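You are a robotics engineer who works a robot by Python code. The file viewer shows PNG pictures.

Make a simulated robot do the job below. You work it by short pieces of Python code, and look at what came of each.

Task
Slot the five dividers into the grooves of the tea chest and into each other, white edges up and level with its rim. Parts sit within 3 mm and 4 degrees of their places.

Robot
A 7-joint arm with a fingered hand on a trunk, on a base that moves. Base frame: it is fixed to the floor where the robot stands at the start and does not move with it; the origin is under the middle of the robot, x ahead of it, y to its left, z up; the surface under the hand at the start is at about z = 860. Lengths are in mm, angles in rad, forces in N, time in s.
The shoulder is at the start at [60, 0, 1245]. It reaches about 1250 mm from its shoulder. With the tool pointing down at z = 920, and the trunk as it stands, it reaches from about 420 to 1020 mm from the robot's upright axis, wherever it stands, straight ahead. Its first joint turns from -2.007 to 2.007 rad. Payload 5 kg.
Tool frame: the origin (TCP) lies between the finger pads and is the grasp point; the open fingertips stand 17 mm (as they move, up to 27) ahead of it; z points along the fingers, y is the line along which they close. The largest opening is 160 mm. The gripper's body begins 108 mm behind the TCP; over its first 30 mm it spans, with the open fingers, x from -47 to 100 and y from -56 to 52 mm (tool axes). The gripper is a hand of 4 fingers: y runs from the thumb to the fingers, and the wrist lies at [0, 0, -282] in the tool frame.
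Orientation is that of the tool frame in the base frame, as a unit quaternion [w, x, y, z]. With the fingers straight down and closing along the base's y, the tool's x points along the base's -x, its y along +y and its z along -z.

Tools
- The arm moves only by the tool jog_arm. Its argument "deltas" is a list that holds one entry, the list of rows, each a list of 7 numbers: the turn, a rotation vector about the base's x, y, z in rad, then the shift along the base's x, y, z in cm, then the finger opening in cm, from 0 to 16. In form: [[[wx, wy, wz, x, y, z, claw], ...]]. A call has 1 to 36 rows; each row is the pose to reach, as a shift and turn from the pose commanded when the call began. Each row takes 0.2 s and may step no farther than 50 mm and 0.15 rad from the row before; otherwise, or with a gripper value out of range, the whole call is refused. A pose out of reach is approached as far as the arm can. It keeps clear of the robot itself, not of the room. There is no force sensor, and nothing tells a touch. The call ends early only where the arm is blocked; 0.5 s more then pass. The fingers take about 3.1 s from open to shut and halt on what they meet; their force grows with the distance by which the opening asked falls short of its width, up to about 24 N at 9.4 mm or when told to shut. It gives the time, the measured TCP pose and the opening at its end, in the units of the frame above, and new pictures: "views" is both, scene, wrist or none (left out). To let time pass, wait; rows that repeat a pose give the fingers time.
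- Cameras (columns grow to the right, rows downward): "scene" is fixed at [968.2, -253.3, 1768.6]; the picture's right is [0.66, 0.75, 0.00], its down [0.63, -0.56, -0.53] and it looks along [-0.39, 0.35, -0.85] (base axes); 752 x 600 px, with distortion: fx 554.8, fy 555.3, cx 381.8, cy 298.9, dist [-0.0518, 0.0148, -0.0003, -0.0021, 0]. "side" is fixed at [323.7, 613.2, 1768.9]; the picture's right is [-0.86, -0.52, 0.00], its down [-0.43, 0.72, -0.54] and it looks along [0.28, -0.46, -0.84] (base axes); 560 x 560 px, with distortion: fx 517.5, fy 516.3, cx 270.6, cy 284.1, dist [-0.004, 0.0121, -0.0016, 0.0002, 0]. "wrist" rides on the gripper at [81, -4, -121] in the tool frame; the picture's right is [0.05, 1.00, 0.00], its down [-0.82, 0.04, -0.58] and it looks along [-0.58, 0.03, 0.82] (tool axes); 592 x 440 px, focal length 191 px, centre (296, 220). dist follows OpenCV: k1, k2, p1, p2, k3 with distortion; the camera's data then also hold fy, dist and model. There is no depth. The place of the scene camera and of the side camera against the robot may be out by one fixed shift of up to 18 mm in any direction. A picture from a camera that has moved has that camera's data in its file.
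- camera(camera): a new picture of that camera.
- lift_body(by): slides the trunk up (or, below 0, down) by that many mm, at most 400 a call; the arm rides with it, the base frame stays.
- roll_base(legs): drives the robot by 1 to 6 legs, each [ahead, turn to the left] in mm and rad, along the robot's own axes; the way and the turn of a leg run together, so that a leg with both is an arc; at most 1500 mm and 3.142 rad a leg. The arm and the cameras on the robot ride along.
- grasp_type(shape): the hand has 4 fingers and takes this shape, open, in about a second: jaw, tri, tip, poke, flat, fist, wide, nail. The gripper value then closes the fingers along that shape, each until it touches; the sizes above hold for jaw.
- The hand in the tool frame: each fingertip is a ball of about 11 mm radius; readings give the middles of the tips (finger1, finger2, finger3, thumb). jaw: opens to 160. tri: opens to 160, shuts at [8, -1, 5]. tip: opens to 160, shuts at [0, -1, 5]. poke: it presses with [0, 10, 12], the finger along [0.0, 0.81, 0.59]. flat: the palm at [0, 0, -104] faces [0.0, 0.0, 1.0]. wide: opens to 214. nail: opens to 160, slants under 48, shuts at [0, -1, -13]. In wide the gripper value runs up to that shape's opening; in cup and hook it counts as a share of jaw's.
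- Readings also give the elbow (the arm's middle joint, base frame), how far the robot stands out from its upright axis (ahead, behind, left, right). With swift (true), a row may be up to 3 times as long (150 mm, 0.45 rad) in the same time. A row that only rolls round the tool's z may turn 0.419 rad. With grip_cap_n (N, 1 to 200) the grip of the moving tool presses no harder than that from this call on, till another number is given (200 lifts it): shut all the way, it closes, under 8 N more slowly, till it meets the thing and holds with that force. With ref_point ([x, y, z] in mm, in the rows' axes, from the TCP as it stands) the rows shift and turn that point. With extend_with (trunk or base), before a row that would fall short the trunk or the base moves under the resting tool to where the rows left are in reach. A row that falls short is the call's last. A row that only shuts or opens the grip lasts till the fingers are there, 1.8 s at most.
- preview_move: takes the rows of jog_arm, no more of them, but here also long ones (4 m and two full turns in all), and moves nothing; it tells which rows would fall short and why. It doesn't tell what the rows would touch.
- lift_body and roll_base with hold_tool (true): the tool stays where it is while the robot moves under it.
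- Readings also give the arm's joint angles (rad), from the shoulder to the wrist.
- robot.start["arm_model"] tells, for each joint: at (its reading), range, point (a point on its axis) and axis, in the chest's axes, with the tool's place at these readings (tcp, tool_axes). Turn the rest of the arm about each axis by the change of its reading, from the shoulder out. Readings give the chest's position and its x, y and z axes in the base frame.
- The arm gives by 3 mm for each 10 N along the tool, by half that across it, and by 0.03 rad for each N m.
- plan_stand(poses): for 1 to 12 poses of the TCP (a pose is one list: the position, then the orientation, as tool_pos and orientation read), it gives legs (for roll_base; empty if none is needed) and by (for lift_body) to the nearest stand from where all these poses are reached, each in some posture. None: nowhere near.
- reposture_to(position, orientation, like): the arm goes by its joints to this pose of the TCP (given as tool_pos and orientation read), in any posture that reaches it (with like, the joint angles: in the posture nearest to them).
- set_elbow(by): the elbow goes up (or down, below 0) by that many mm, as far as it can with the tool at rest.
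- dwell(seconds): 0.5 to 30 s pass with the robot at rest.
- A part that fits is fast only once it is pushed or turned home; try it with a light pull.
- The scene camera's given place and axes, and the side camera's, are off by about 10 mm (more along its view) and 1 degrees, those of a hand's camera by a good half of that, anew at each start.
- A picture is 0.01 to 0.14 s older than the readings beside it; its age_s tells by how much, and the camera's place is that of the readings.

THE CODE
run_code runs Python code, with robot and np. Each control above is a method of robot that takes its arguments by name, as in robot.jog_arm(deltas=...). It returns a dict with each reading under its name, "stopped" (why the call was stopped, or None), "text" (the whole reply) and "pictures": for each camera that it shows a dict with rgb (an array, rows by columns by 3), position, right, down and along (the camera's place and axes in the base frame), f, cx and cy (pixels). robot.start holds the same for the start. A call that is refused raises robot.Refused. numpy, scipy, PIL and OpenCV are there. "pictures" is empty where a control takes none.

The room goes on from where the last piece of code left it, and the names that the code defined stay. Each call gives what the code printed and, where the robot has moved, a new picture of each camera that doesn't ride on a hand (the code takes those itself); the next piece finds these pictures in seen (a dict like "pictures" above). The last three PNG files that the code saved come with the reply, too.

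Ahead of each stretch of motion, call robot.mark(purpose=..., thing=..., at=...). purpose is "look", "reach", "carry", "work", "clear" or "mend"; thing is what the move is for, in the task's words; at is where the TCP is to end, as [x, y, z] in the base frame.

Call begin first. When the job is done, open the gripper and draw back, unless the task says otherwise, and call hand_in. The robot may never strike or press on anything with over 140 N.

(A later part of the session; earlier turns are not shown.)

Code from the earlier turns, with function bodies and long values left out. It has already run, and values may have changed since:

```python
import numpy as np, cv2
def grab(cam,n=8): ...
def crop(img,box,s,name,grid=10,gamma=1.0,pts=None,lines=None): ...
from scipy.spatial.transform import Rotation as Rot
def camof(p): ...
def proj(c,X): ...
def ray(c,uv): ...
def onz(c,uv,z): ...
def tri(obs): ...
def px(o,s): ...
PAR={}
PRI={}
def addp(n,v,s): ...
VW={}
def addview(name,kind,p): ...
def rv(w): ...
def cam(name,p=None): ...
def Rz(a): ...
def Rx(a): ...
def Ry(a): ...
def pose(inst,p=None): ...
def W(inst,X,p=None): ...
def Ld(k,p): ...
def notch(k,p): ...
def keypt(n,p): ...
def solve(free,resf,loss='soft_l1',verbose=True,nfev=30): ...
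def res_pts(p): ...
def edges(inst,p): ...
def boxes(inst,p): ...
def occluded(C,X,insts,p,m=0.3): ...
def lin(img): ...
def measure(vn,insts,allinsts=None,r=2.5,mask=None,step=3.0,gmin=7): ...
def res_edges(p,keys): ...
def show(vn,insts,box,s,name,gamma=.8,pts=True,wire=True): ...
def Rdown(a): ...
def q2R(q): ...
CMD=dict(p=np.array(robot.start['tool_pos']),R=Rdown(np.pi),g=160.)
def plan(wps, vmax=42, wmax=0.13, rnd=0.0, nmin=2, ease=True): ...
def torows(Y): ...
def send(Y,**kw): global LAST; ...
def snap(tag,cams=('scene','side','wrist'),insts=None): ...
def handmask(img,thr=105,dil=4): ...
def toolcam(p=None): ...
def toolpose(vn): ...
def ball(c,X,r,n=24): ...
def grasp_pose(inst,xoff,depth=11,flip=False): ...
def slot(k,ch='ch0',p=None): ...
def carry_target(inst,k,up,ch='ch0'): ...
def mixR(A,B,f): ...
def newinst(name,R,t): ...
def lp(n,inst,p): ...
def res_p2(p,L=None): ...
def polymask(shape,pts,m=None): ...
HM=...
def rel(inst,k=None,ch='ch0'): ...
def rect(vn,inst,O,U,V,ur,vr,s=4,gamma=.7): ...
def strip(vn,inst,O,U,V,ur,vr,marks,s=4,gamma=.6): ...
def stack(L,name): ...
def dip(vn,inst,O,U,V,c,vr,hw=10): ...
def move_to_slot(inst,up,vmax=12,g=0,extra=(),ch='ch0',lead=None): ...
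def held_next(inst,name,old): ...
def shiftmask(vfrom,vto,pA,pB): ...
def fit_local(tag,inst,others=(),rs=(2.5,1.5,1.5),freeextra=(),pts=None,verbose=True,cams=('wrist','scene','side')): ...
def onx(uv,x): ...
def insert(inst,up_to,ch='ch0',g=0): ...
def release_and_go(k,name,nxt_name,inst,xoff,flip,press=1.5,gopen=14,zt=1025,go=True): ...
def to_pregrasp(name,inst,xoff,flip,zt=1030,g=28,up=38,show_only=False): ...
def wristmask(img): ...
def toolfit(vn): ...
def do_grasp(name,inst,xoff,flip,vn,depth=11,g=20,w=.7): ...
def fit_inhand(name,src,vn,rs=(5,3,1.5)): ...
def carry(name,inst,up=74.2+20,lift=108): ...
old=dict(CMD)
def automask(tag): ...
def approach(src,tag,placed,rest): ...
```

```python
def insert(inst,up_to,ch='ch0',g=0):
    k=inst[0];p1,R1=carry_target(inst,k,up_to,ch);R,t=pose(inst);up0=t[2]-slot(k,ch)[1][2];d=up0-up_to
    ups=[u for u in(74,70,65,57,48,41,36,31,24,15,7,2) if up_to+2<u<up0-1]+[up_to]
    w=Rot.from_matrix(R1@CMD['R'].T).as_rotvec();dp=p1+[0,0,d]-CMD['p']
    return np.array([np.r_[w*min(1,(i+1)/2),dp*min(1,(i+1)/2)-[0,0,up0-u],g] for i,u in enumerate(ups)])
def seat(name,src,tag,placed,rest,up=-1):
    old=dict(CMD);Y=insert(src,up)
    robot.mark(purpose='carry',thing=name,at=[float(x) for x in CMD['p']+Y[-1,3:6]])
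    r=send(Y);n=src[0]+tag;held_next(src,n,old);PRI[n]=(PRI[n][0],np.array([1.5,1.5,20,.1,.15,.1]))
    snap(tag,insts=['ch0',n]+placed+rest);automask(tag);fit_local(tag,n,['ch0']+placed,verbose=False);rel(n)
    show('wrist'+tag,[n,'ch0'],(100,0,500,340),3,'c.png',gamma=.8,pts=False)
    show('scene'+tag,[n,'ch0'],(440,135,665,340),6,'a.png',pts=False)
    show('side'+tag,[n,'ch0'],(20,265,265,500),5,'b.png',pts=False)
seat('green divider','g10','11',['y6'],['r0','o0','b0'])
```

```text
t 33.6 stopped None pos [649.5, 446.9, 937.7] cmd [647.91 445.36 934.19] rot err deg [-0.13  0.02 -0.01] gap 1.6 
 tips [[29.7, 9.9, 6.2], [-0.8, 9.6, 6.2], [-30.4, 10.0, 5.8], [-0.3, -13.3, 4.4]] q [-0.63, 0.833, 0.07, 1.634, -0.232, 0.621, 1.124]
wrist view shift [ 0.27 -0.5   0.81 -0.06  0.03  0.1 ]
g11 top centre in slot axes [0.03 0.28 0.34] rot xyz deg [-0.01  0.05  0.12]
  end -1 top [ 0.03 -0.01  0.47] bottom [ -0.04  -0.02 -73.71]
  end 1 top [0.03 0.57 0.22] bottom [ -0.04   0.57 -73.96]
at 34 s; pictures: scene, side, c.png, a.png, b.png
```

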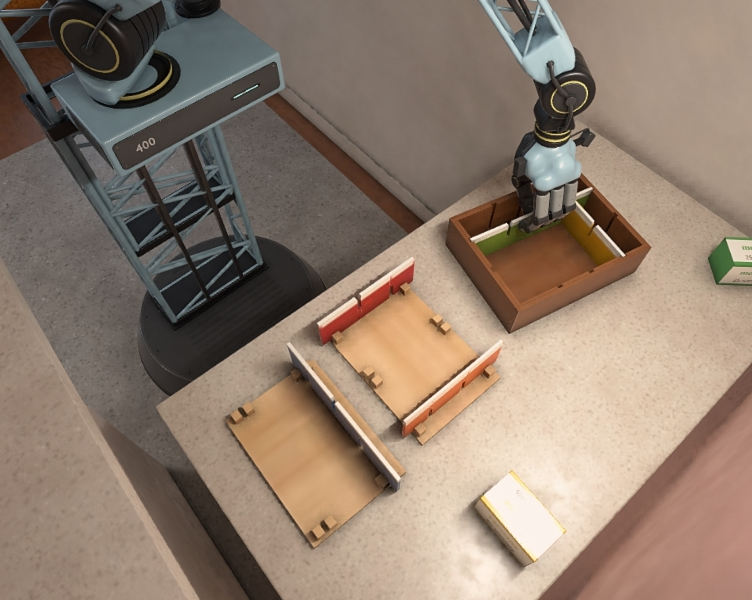

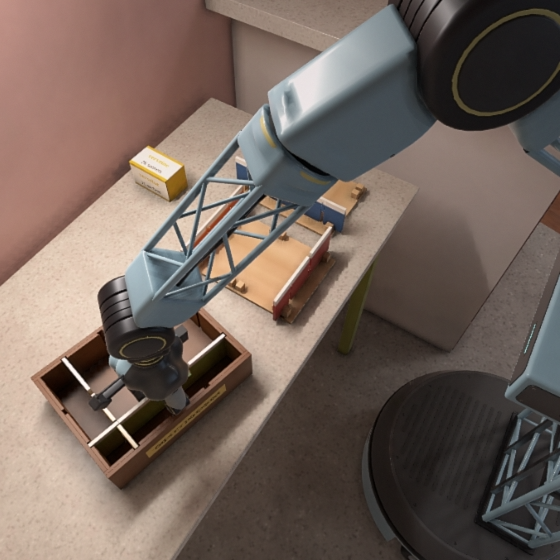

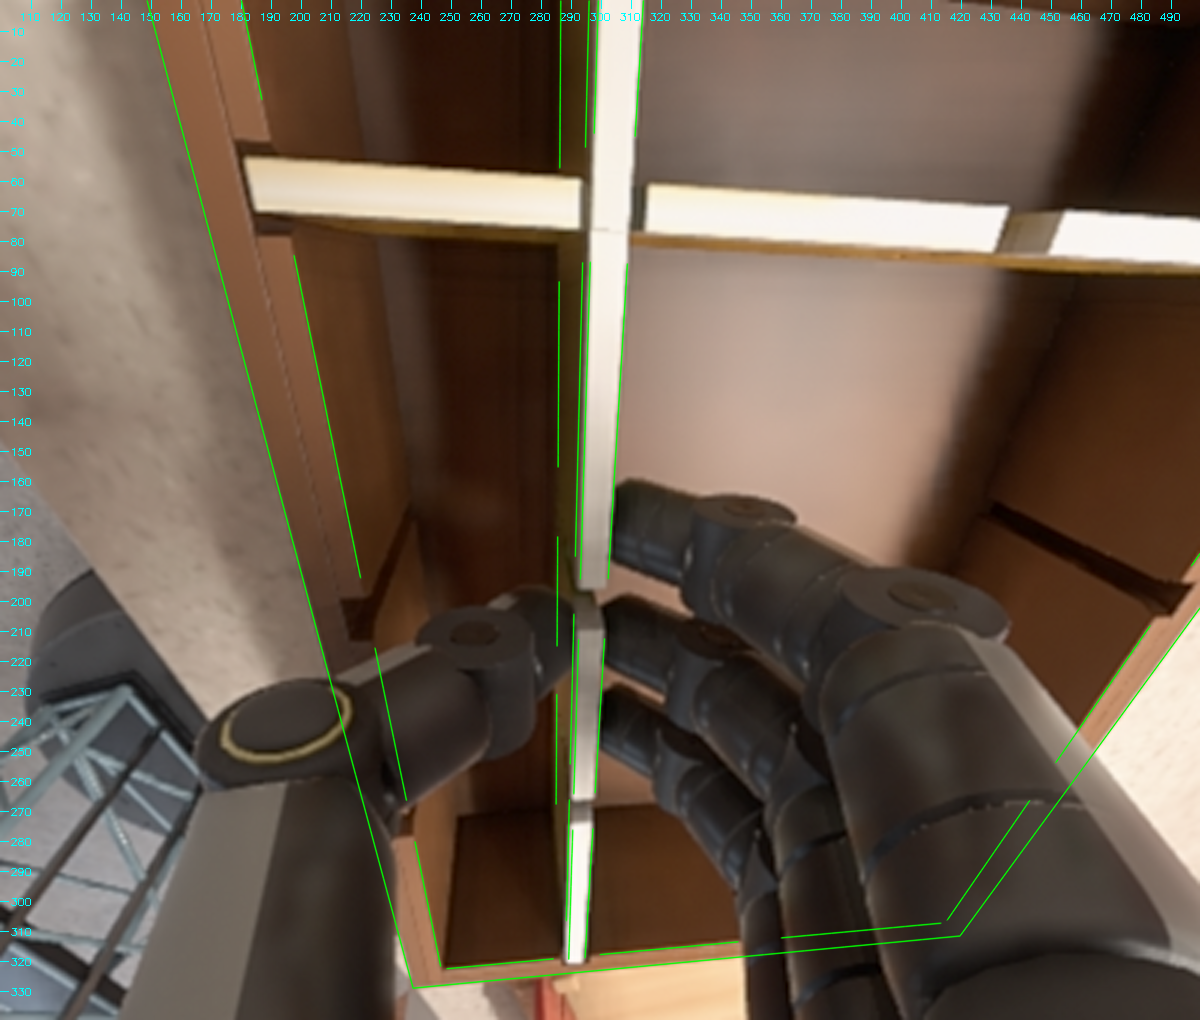

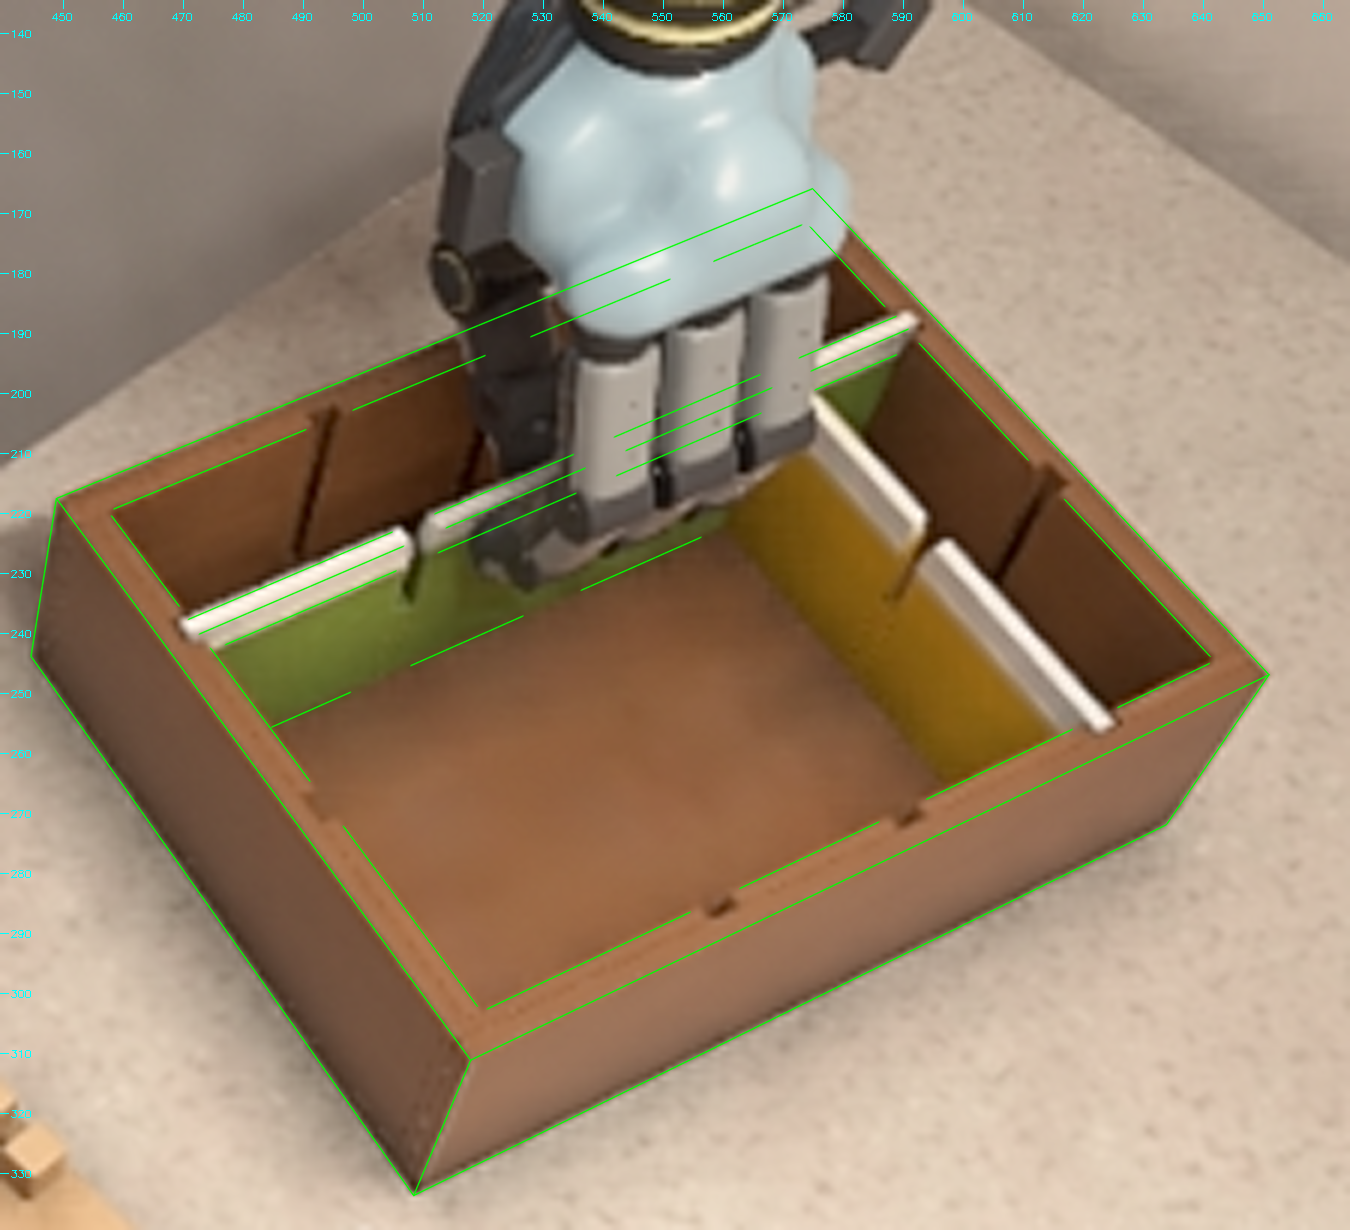

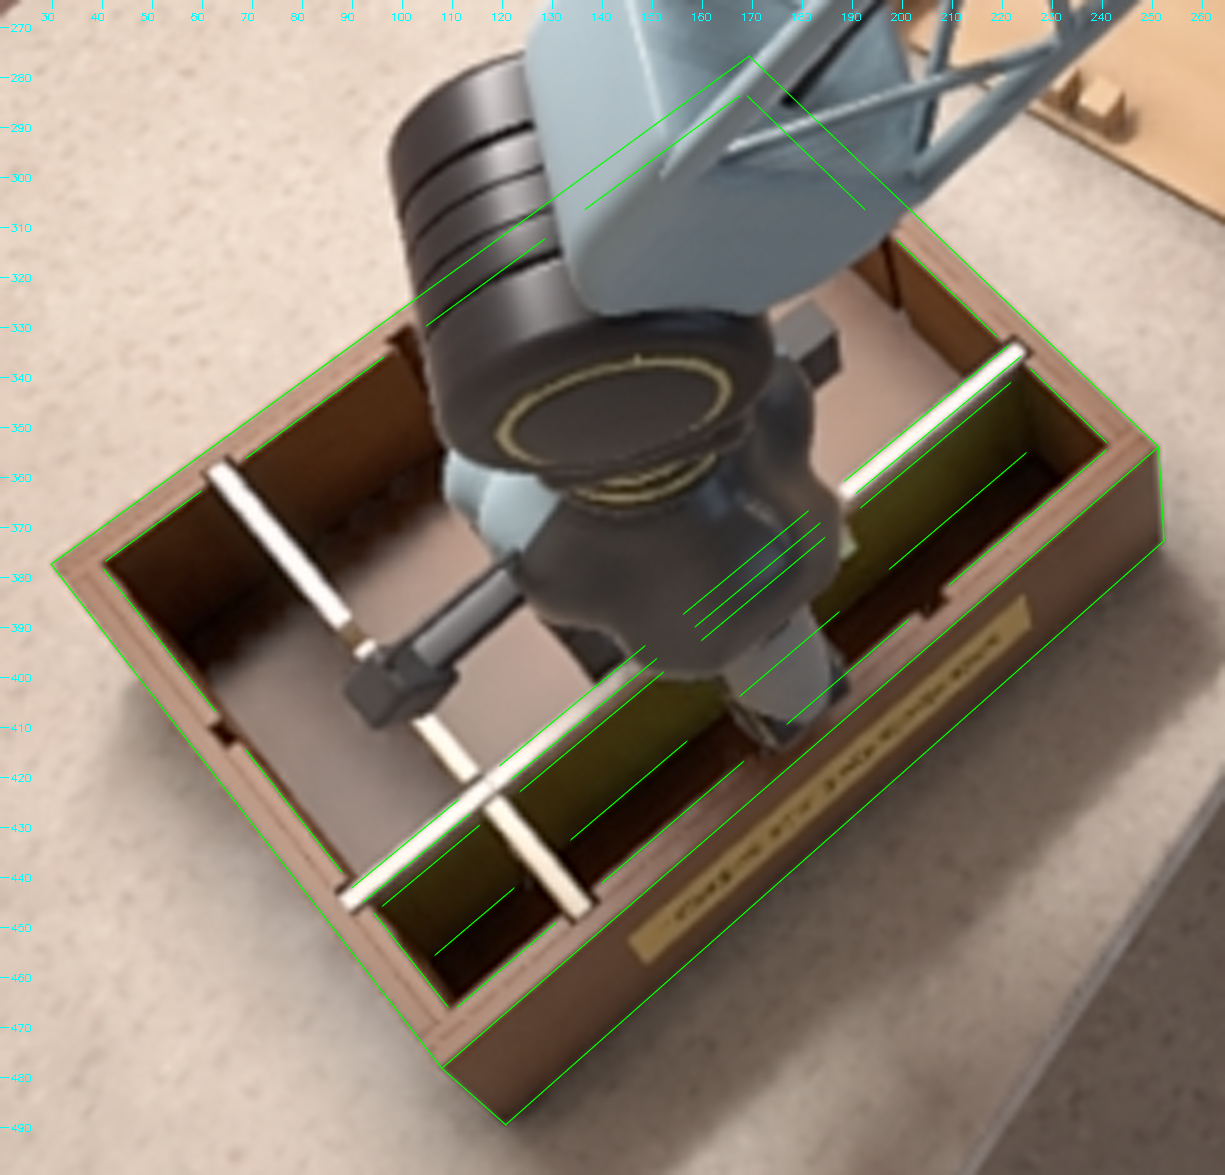

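```python
def release(name,g=14):
    robot.mark(purpose='clear',thing=name,at=[float(x) for x in CMD['p']+[0,0,45]])
    send(np.array([[0,0,0,0,0,0,g]]))
def look_pre(tag,inst,near,placed,new):
    newinst(new,*slot(new[0]));PRI[new]=(PRI[new][0],np.array([1.5,1.5,20,.1,.15,.1]))
    snap(tag,insts=['ch0',new,inst]+placed+near);automask(tag)
    m=wristmask(VW['wrist'+tag]['img']);VW['wrist'+tag]['mask']=m
    for r_ in(2.5,1.5):
        measure('wrist'+tag,[inst]+near,r=r_);ks=[('wrist'+tag,i) for i in [inst]+near]
        solve(['v_wrist'+tag],lambda p:res_edges(p,ks),verbose=False)
    print(PAR['v_wrist'+tag]*[1,1,1,57,57,57],toolfit('wrist'+tag)[1])
    for r_ in(2,1.5):
        ks=[]
        for k in('scene','side'): measure(k+tag,[new,'ch0'],r=r_);ks+=[(k+tag,new)]
        solve([new],lambda p:res_edges(p,ks),verbose=False)
    rel(new)
    show('wrist'+tag,[inst]+near,(100,0,480,340),3.5,'c.png',gamma=.9)
    show('scene'+tag,['ch0'],(440,150,665,340),6,'a.png',pts=False)
    show('side'+tag,['ch0'],(20,265,265,500),5,'b.png',pts=False)
release('green divider')
r=to_pregrasp('red divider','r0',-4,False,zt=1020)
look_pre('12','r0',['b0','o0'],['y6'],'g12')
```

```text
t 34.9 stopped None pos [648.5, 446.7, 934.4] cmd [647.91 445.36 934.19] rot err deg [-0.13  0.02 -0.01] gap 15.2 
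 tips [[30.2, 17.7, 6.7], [-0.5, 18.2, 6.2], [-30.0, 17.2, 5.3], [0.1, -20.3, 5.0]] q [-0.632, 0.834, 0.07, 1.635, -0.232, 0.618, 1.126]
12 every row is in reach
fingertips at the last pose, as now bent (base frame): [[588.0, 120.0, 982.0], [587.0, 90.0, 983.0], [586.0, 60.0, 983.0], [549.0, 92.0, 981.0]]
t 37.8 stopped None pos [569.4, 89.7, 987.2] cmd [567.08  90.51 986.08] rot err deg [ 0.09 -0.29  0.02] gap 27.8 
 tips [[30.3, 23.9, 6.9], [0.1, 25.3, 6.5], [-30.3, 24.9, 6.6], [0.5, -26.9, 3.9]] q [-0.063, 0.468, 0.143, 2.265, -0.288, 0.314, 0.49]
[ 1.4  -0.05  0.53 -0.01  0.05  0.15] [568.45  90.38 986.08]
g12 top centre in slot axes [0.01 0.55 0.81] rot xyz deg [ 0.12 -0.03 -0.05]
  end -1 top [0.01 0.66 0.75] bottom [  0.04   0.81 -73.43]
  end 1 top [0.01 0.43 0.87] bottom [  0.04   0.59 -73.3 ]
at 38 s; pictures: scene, side, c.png, a.png, b.png
```

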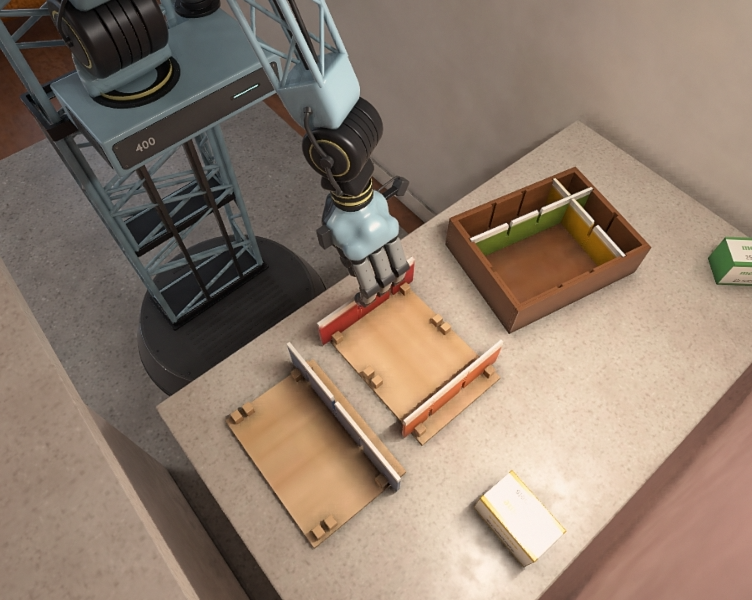

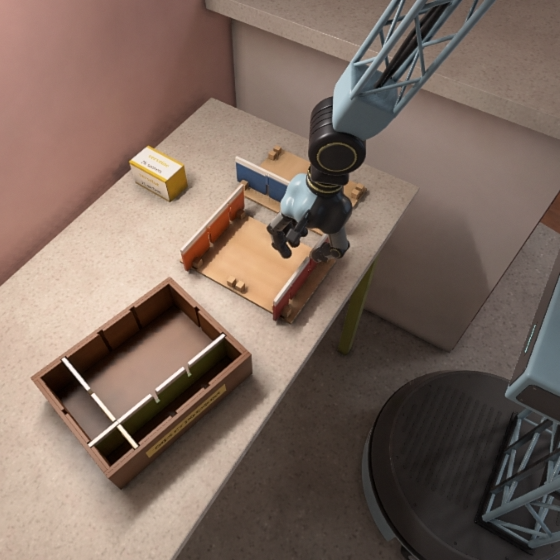

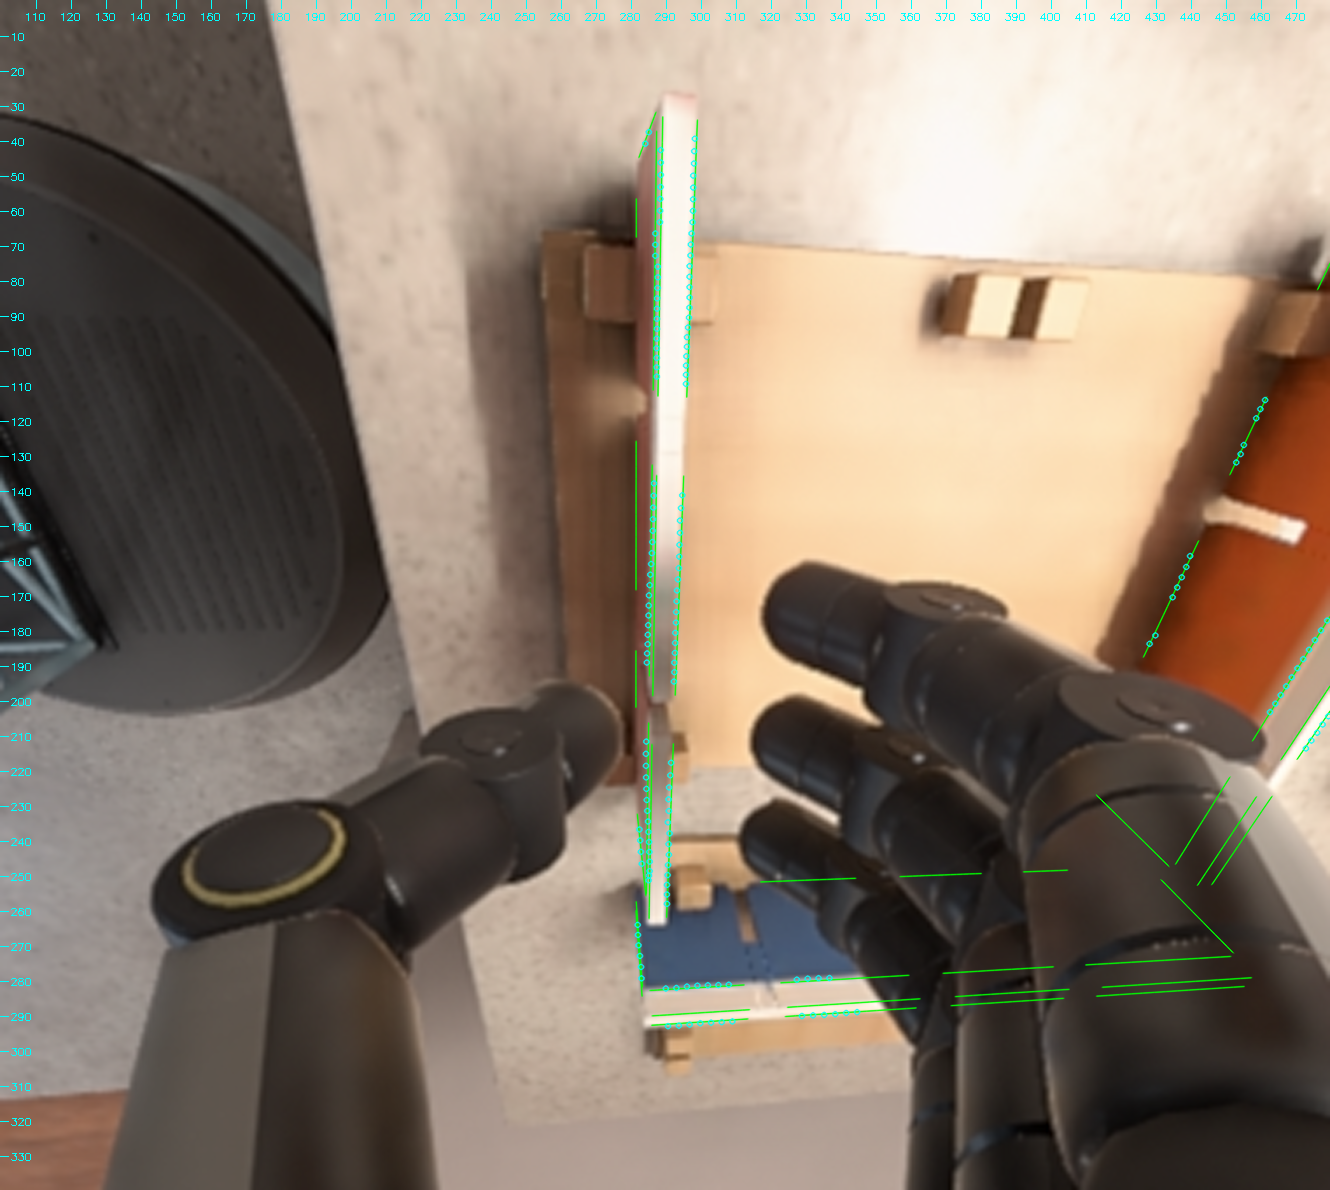

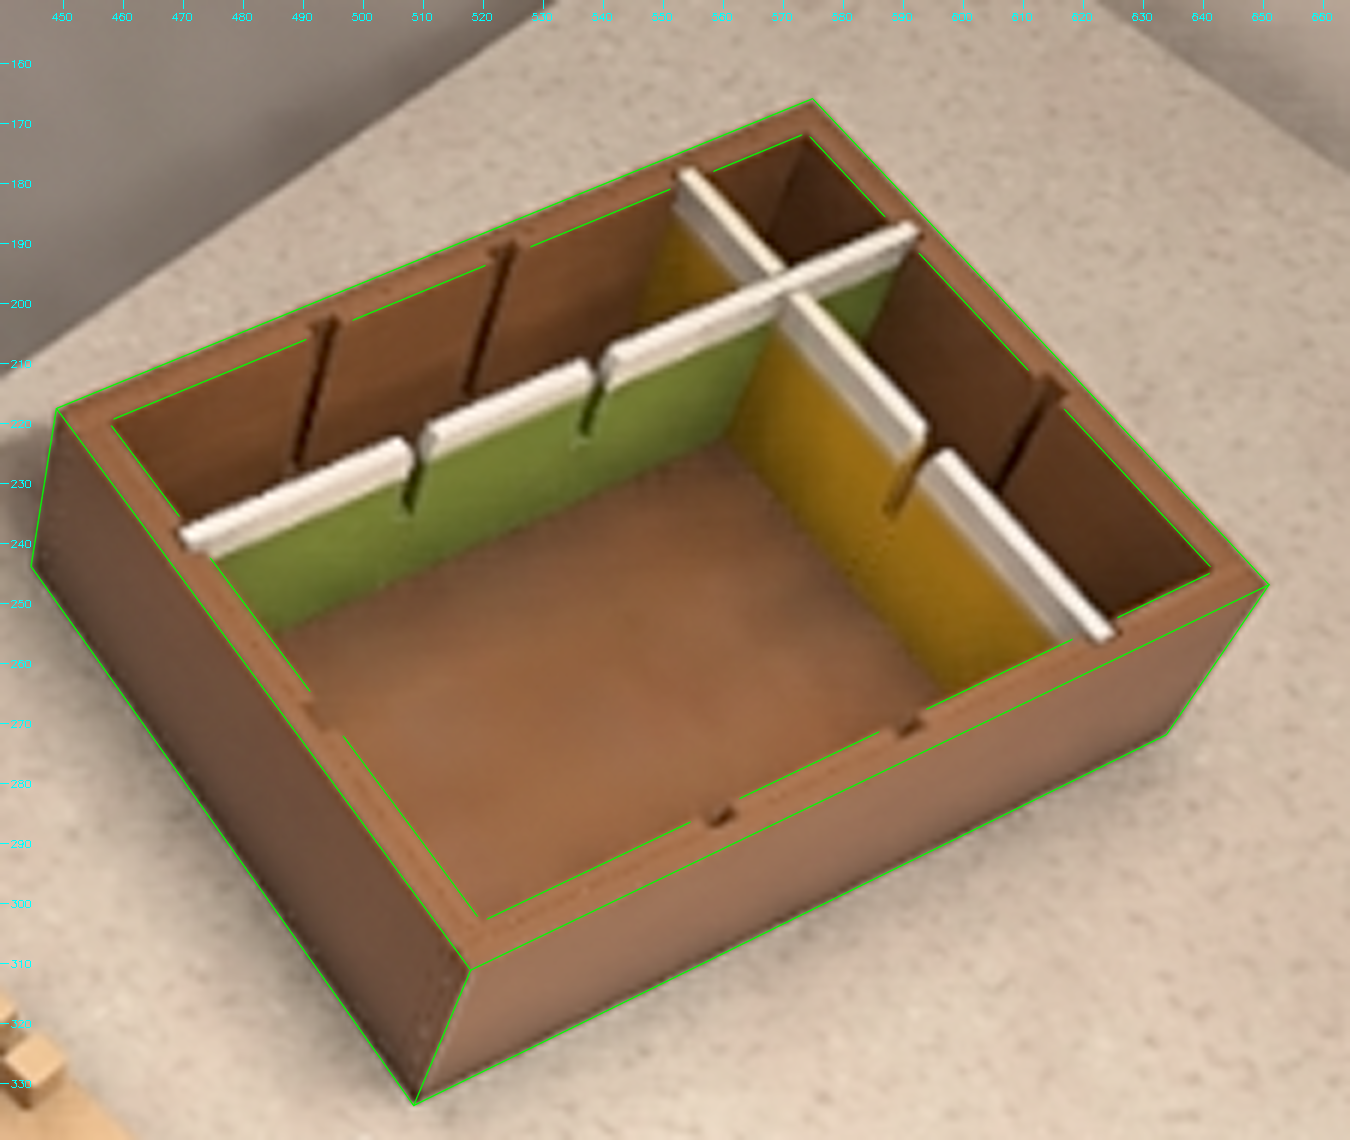

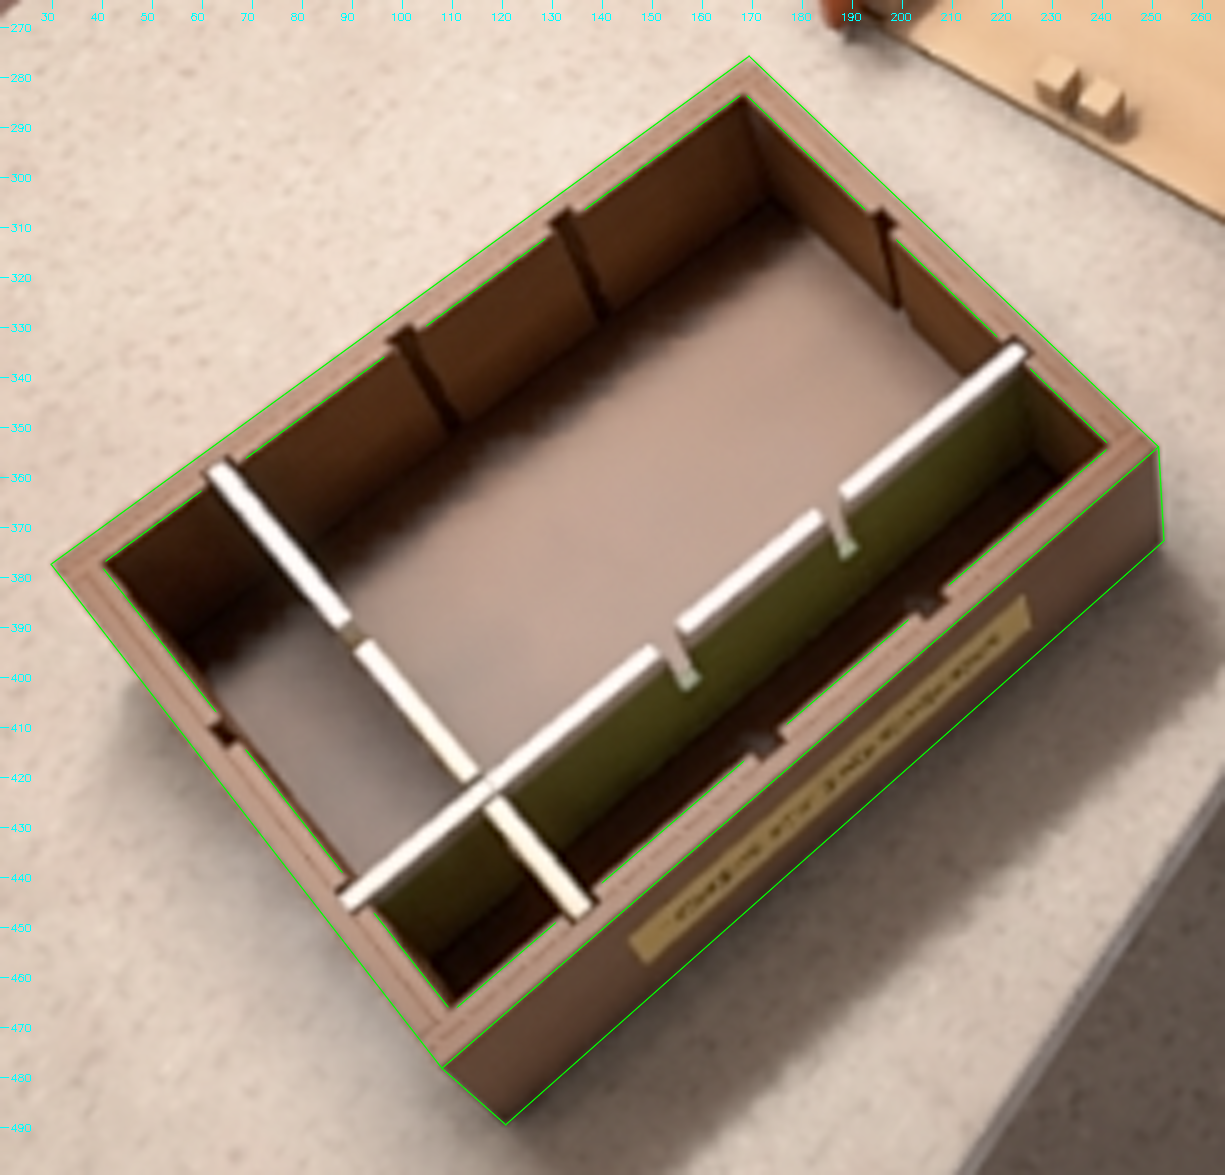

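```python
GP=np.array([0,-.7,5.])
r=do_grasp('red divider','r0',-4,False,'wrist12')
snap('13',cams=('wrist',),insts=['r0'])
fit_inhand('r13','r0','wrist13',rs=(4,2,1.5))
show('wrist13',['r13'],(200,0,400,340),3.5,'c.png',gamma=.9)
```

```text
arm error [ 1.37 -0.12 -0.  ] [-0.   -0.06  0.12]
t 40.4 stopped None pos [568.7, 91.0, 938.6] cmd [566.81  90.57 937.15] rot err deg [ 0.02 -0.09 -0.07] gap 0.1 
 tips [[30.0, 11.0, 5.8], [-0.1, 10.6, 7.4], [-30.4, 11.3, 6.8], [0.0, -12.8, 5.4]] q [-0.119, 0.565, 0.08, 2.265, -0.316, 0.216, 0.524]
r13 [ 1.57 -0.13  0.37 -0.48  0.1  -0.11]
at 40 s; pictures: scene, side, c.png
```

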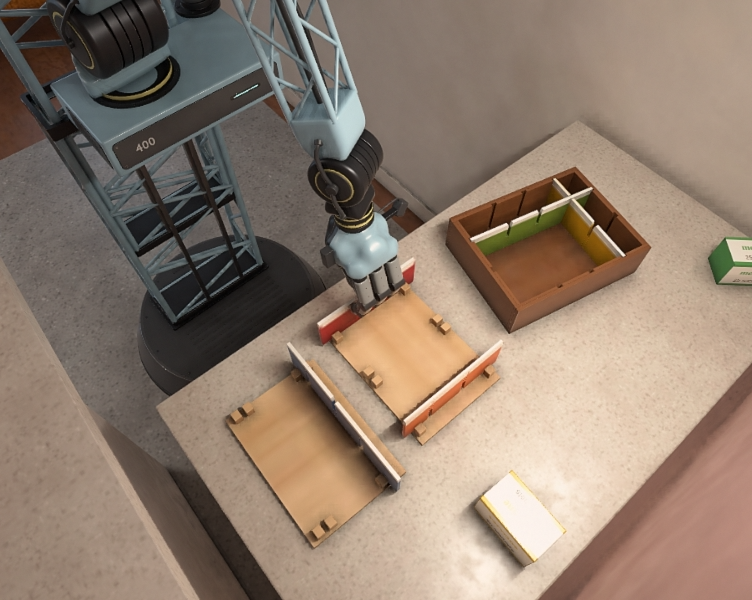

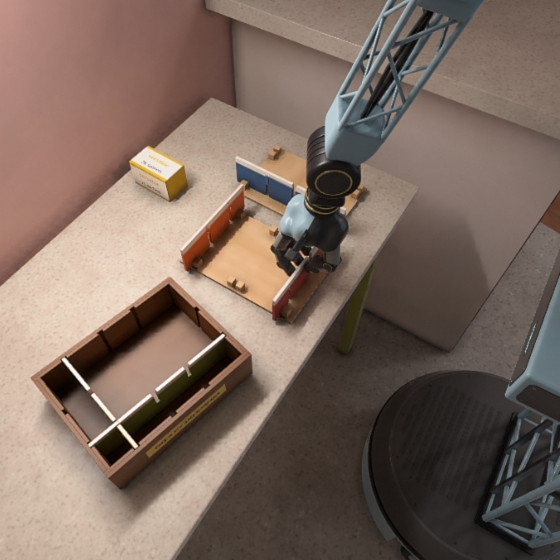

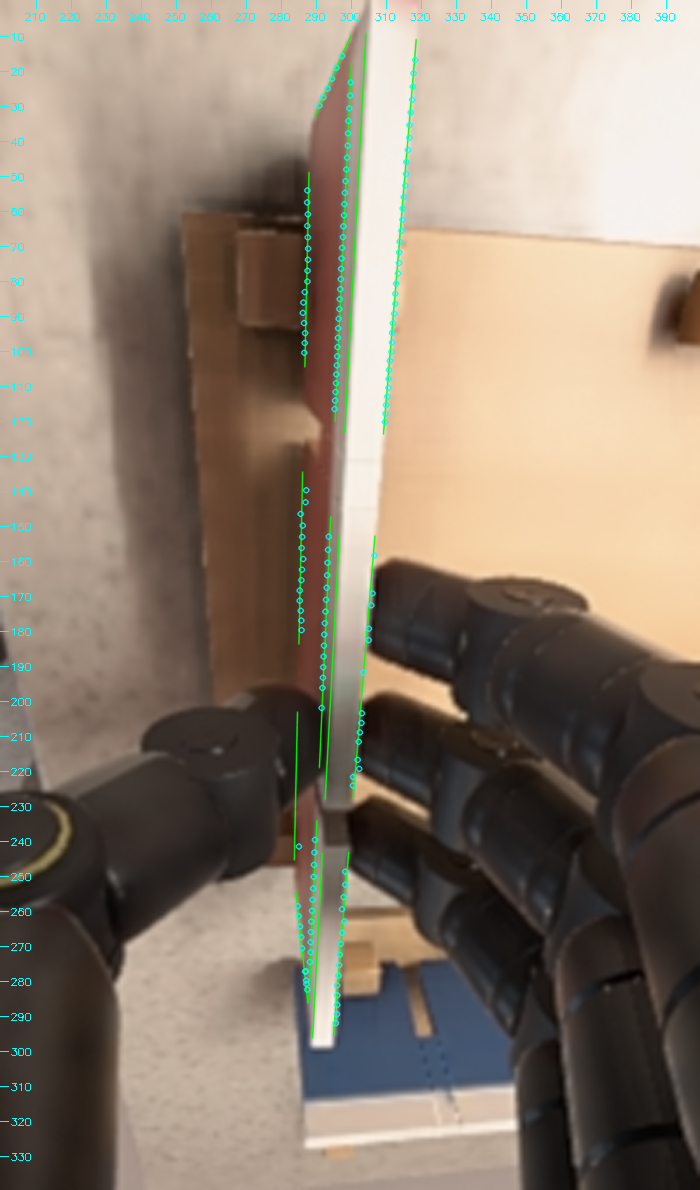

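```python
def hover(name,src,tag,placed,rest):
    old=dict(CMD);r=carry(name,src);n=src[0]+tag;held_next(src,n,old)
    snap(tag,insts=['ch0',n]+placed+rest);automask(tag);fit_local(tag,n,['ch0']+placed,rs=(3,2,1.5));rel(n)
    show('wrist'+tag,[n,'ch0']+placed,(100,0,500,340),3,'c.png',gamma=.8)
    show('scene'+tag,[n],(440,135,665,335),6,'a.png')
    show('side'+tag,[n],(20,255,275,500),5,'b.png')
hover('red divider','r13','14',['y6','g12'],['o0','b0'])
```

```text
17 every row is in reach
fingertips at the last pose, as now bent (base frame): [[663.0, 394.0, 1027.0], [692.0, 386.0, 1026.0], [721.0, 379.0, 1026.0], [686.0, 363.0, 1025.0]]
t 44.3 stopped None pos [688.5, 375.9, 1032.0] cmd [ 687.94  374.62 1031.01] rot err deg [ 0.02  0.04 -0.21] gap 0.1 
 tips [[30.0, 11.0, 5.8], [-0.1, 10.6, 7.4], [-30.4, 11.3, 6.8], [0.5, -12.0, 4.4]] q [-0.08, 0.778, 0.616, 1.662, -0.487, 0.773, -0.442]
n 725 median|r| 0.4
r14 [682.74 377.52  93.52 164.82  -0.02   0.88] +- [0.29 0.12 0.22 0.05 0.09 0.18]
wrist view shift [-0.64  0.07  0.76  0.13 -0.12  0.03]
r14 top centre in slot axes [ 1.86  0.9  93.15] rot xyz deg [-0.02  0.88 -0.48]
  end -1 top [ 1.88  1.8  94.79] bottom [ 0.73  1.78 20.63]
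  end 1 top [ 1.85 -0.   91.5 ] bottom [ 0.7  -0.02 17.33]
at 44 s; pictures: scene, side, c.png, a.png, b.png
```

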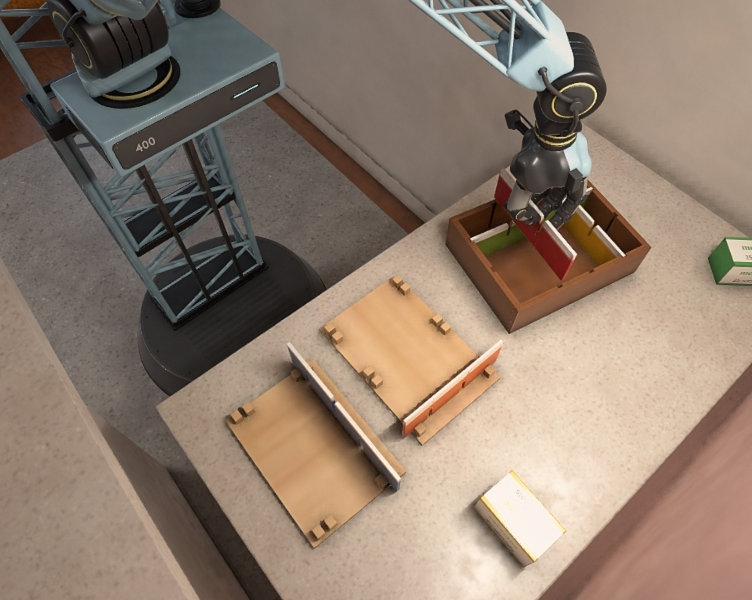

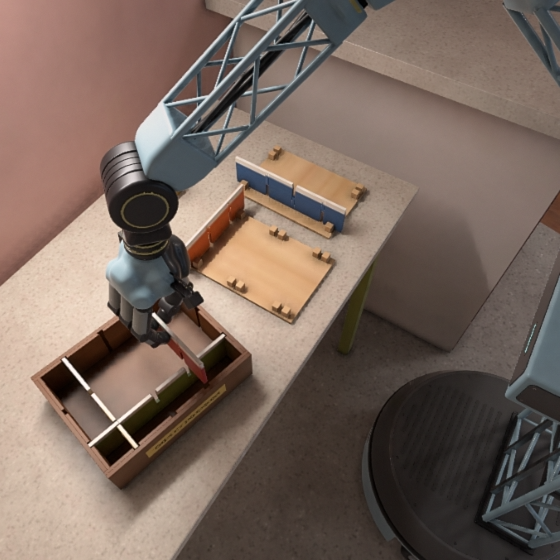

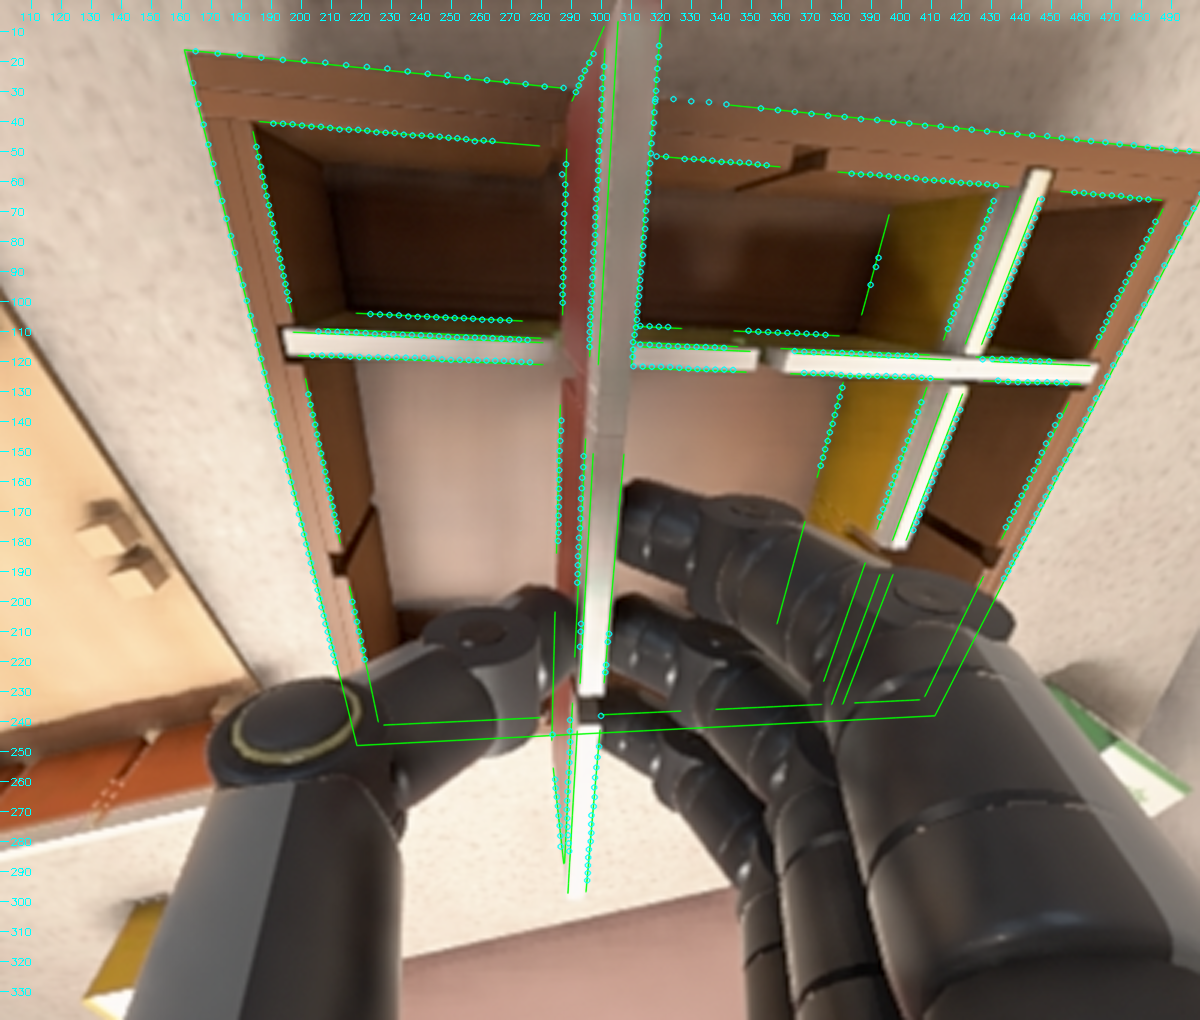

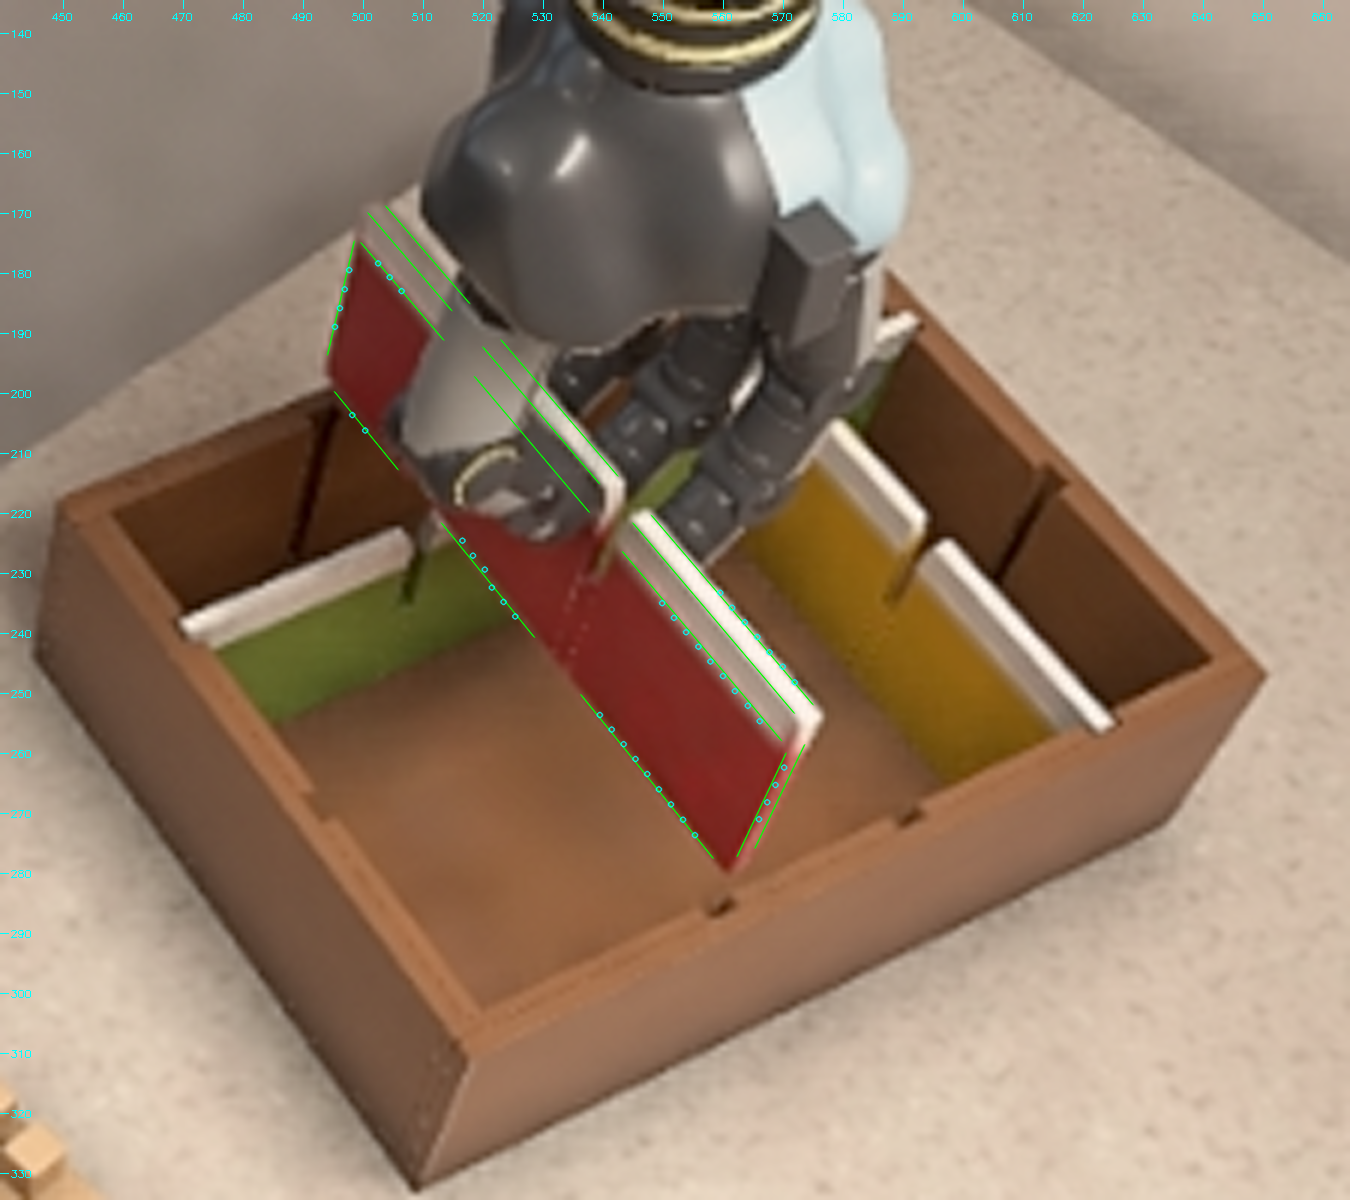

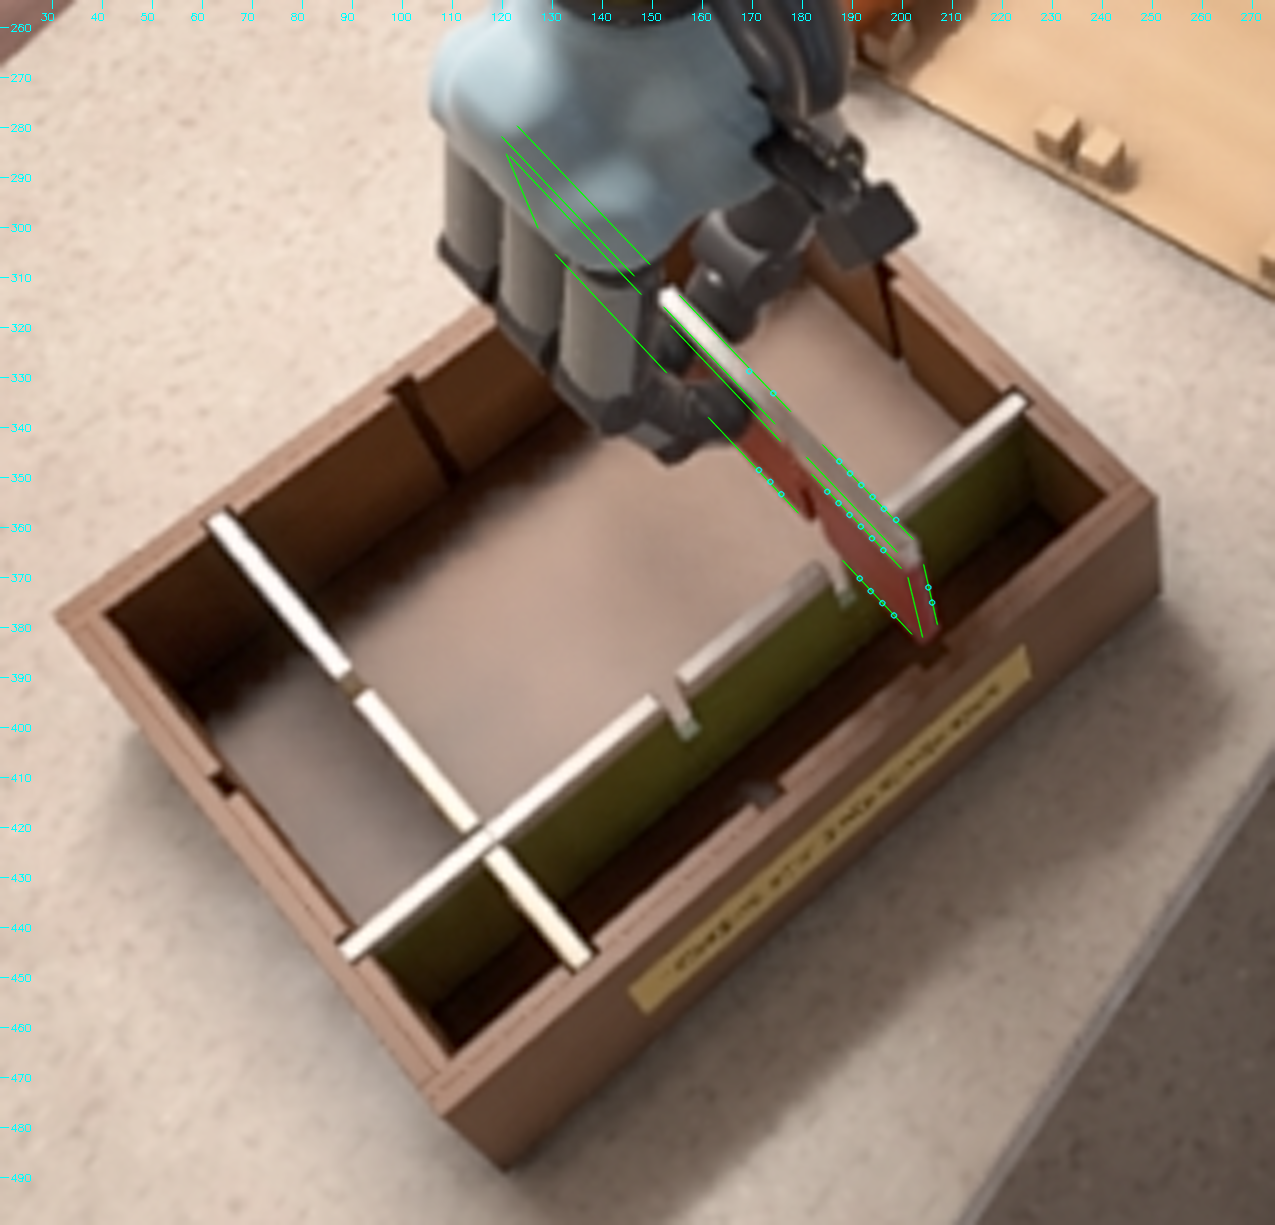

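```python
approach('r14','15',['y6','g12'],['o0','b0'])
```

```text
t 45.6 stopped None pos [689.3, 377.2, 1016.0] cmd [ 689.91  375.08 1014.97] rot err deg [-0.21 -0.04 -0.18] gap 0.1 
 tips [[30.0, 11.0, 5.8], [-0.1, 10.6, 7.4], [-30.4, 11.3, 6.8], [0.5, -12.0, 4.4]] q [-0.084, 0.806, 0.611, 1.648, -0.49, 0.771, -0.454]
wrist view shift [-0.85  0.63 -0.08  0.23 -0.06 -0.04]
r15 top centre in slot axes [-0.81 -0.59 77.45] rot xyz deg [ 0.35 -0.    0.04]
  end -1 top [-0.81 -0.67 77.45] bottom [-0.81 -0.21  3.27]
  end 1 top [-0.81 -0.51 77.45] bottom [-0.81 -0.06  3.28]
at 46 s; pictures: scene, side, c.png, a.png, b.png
```

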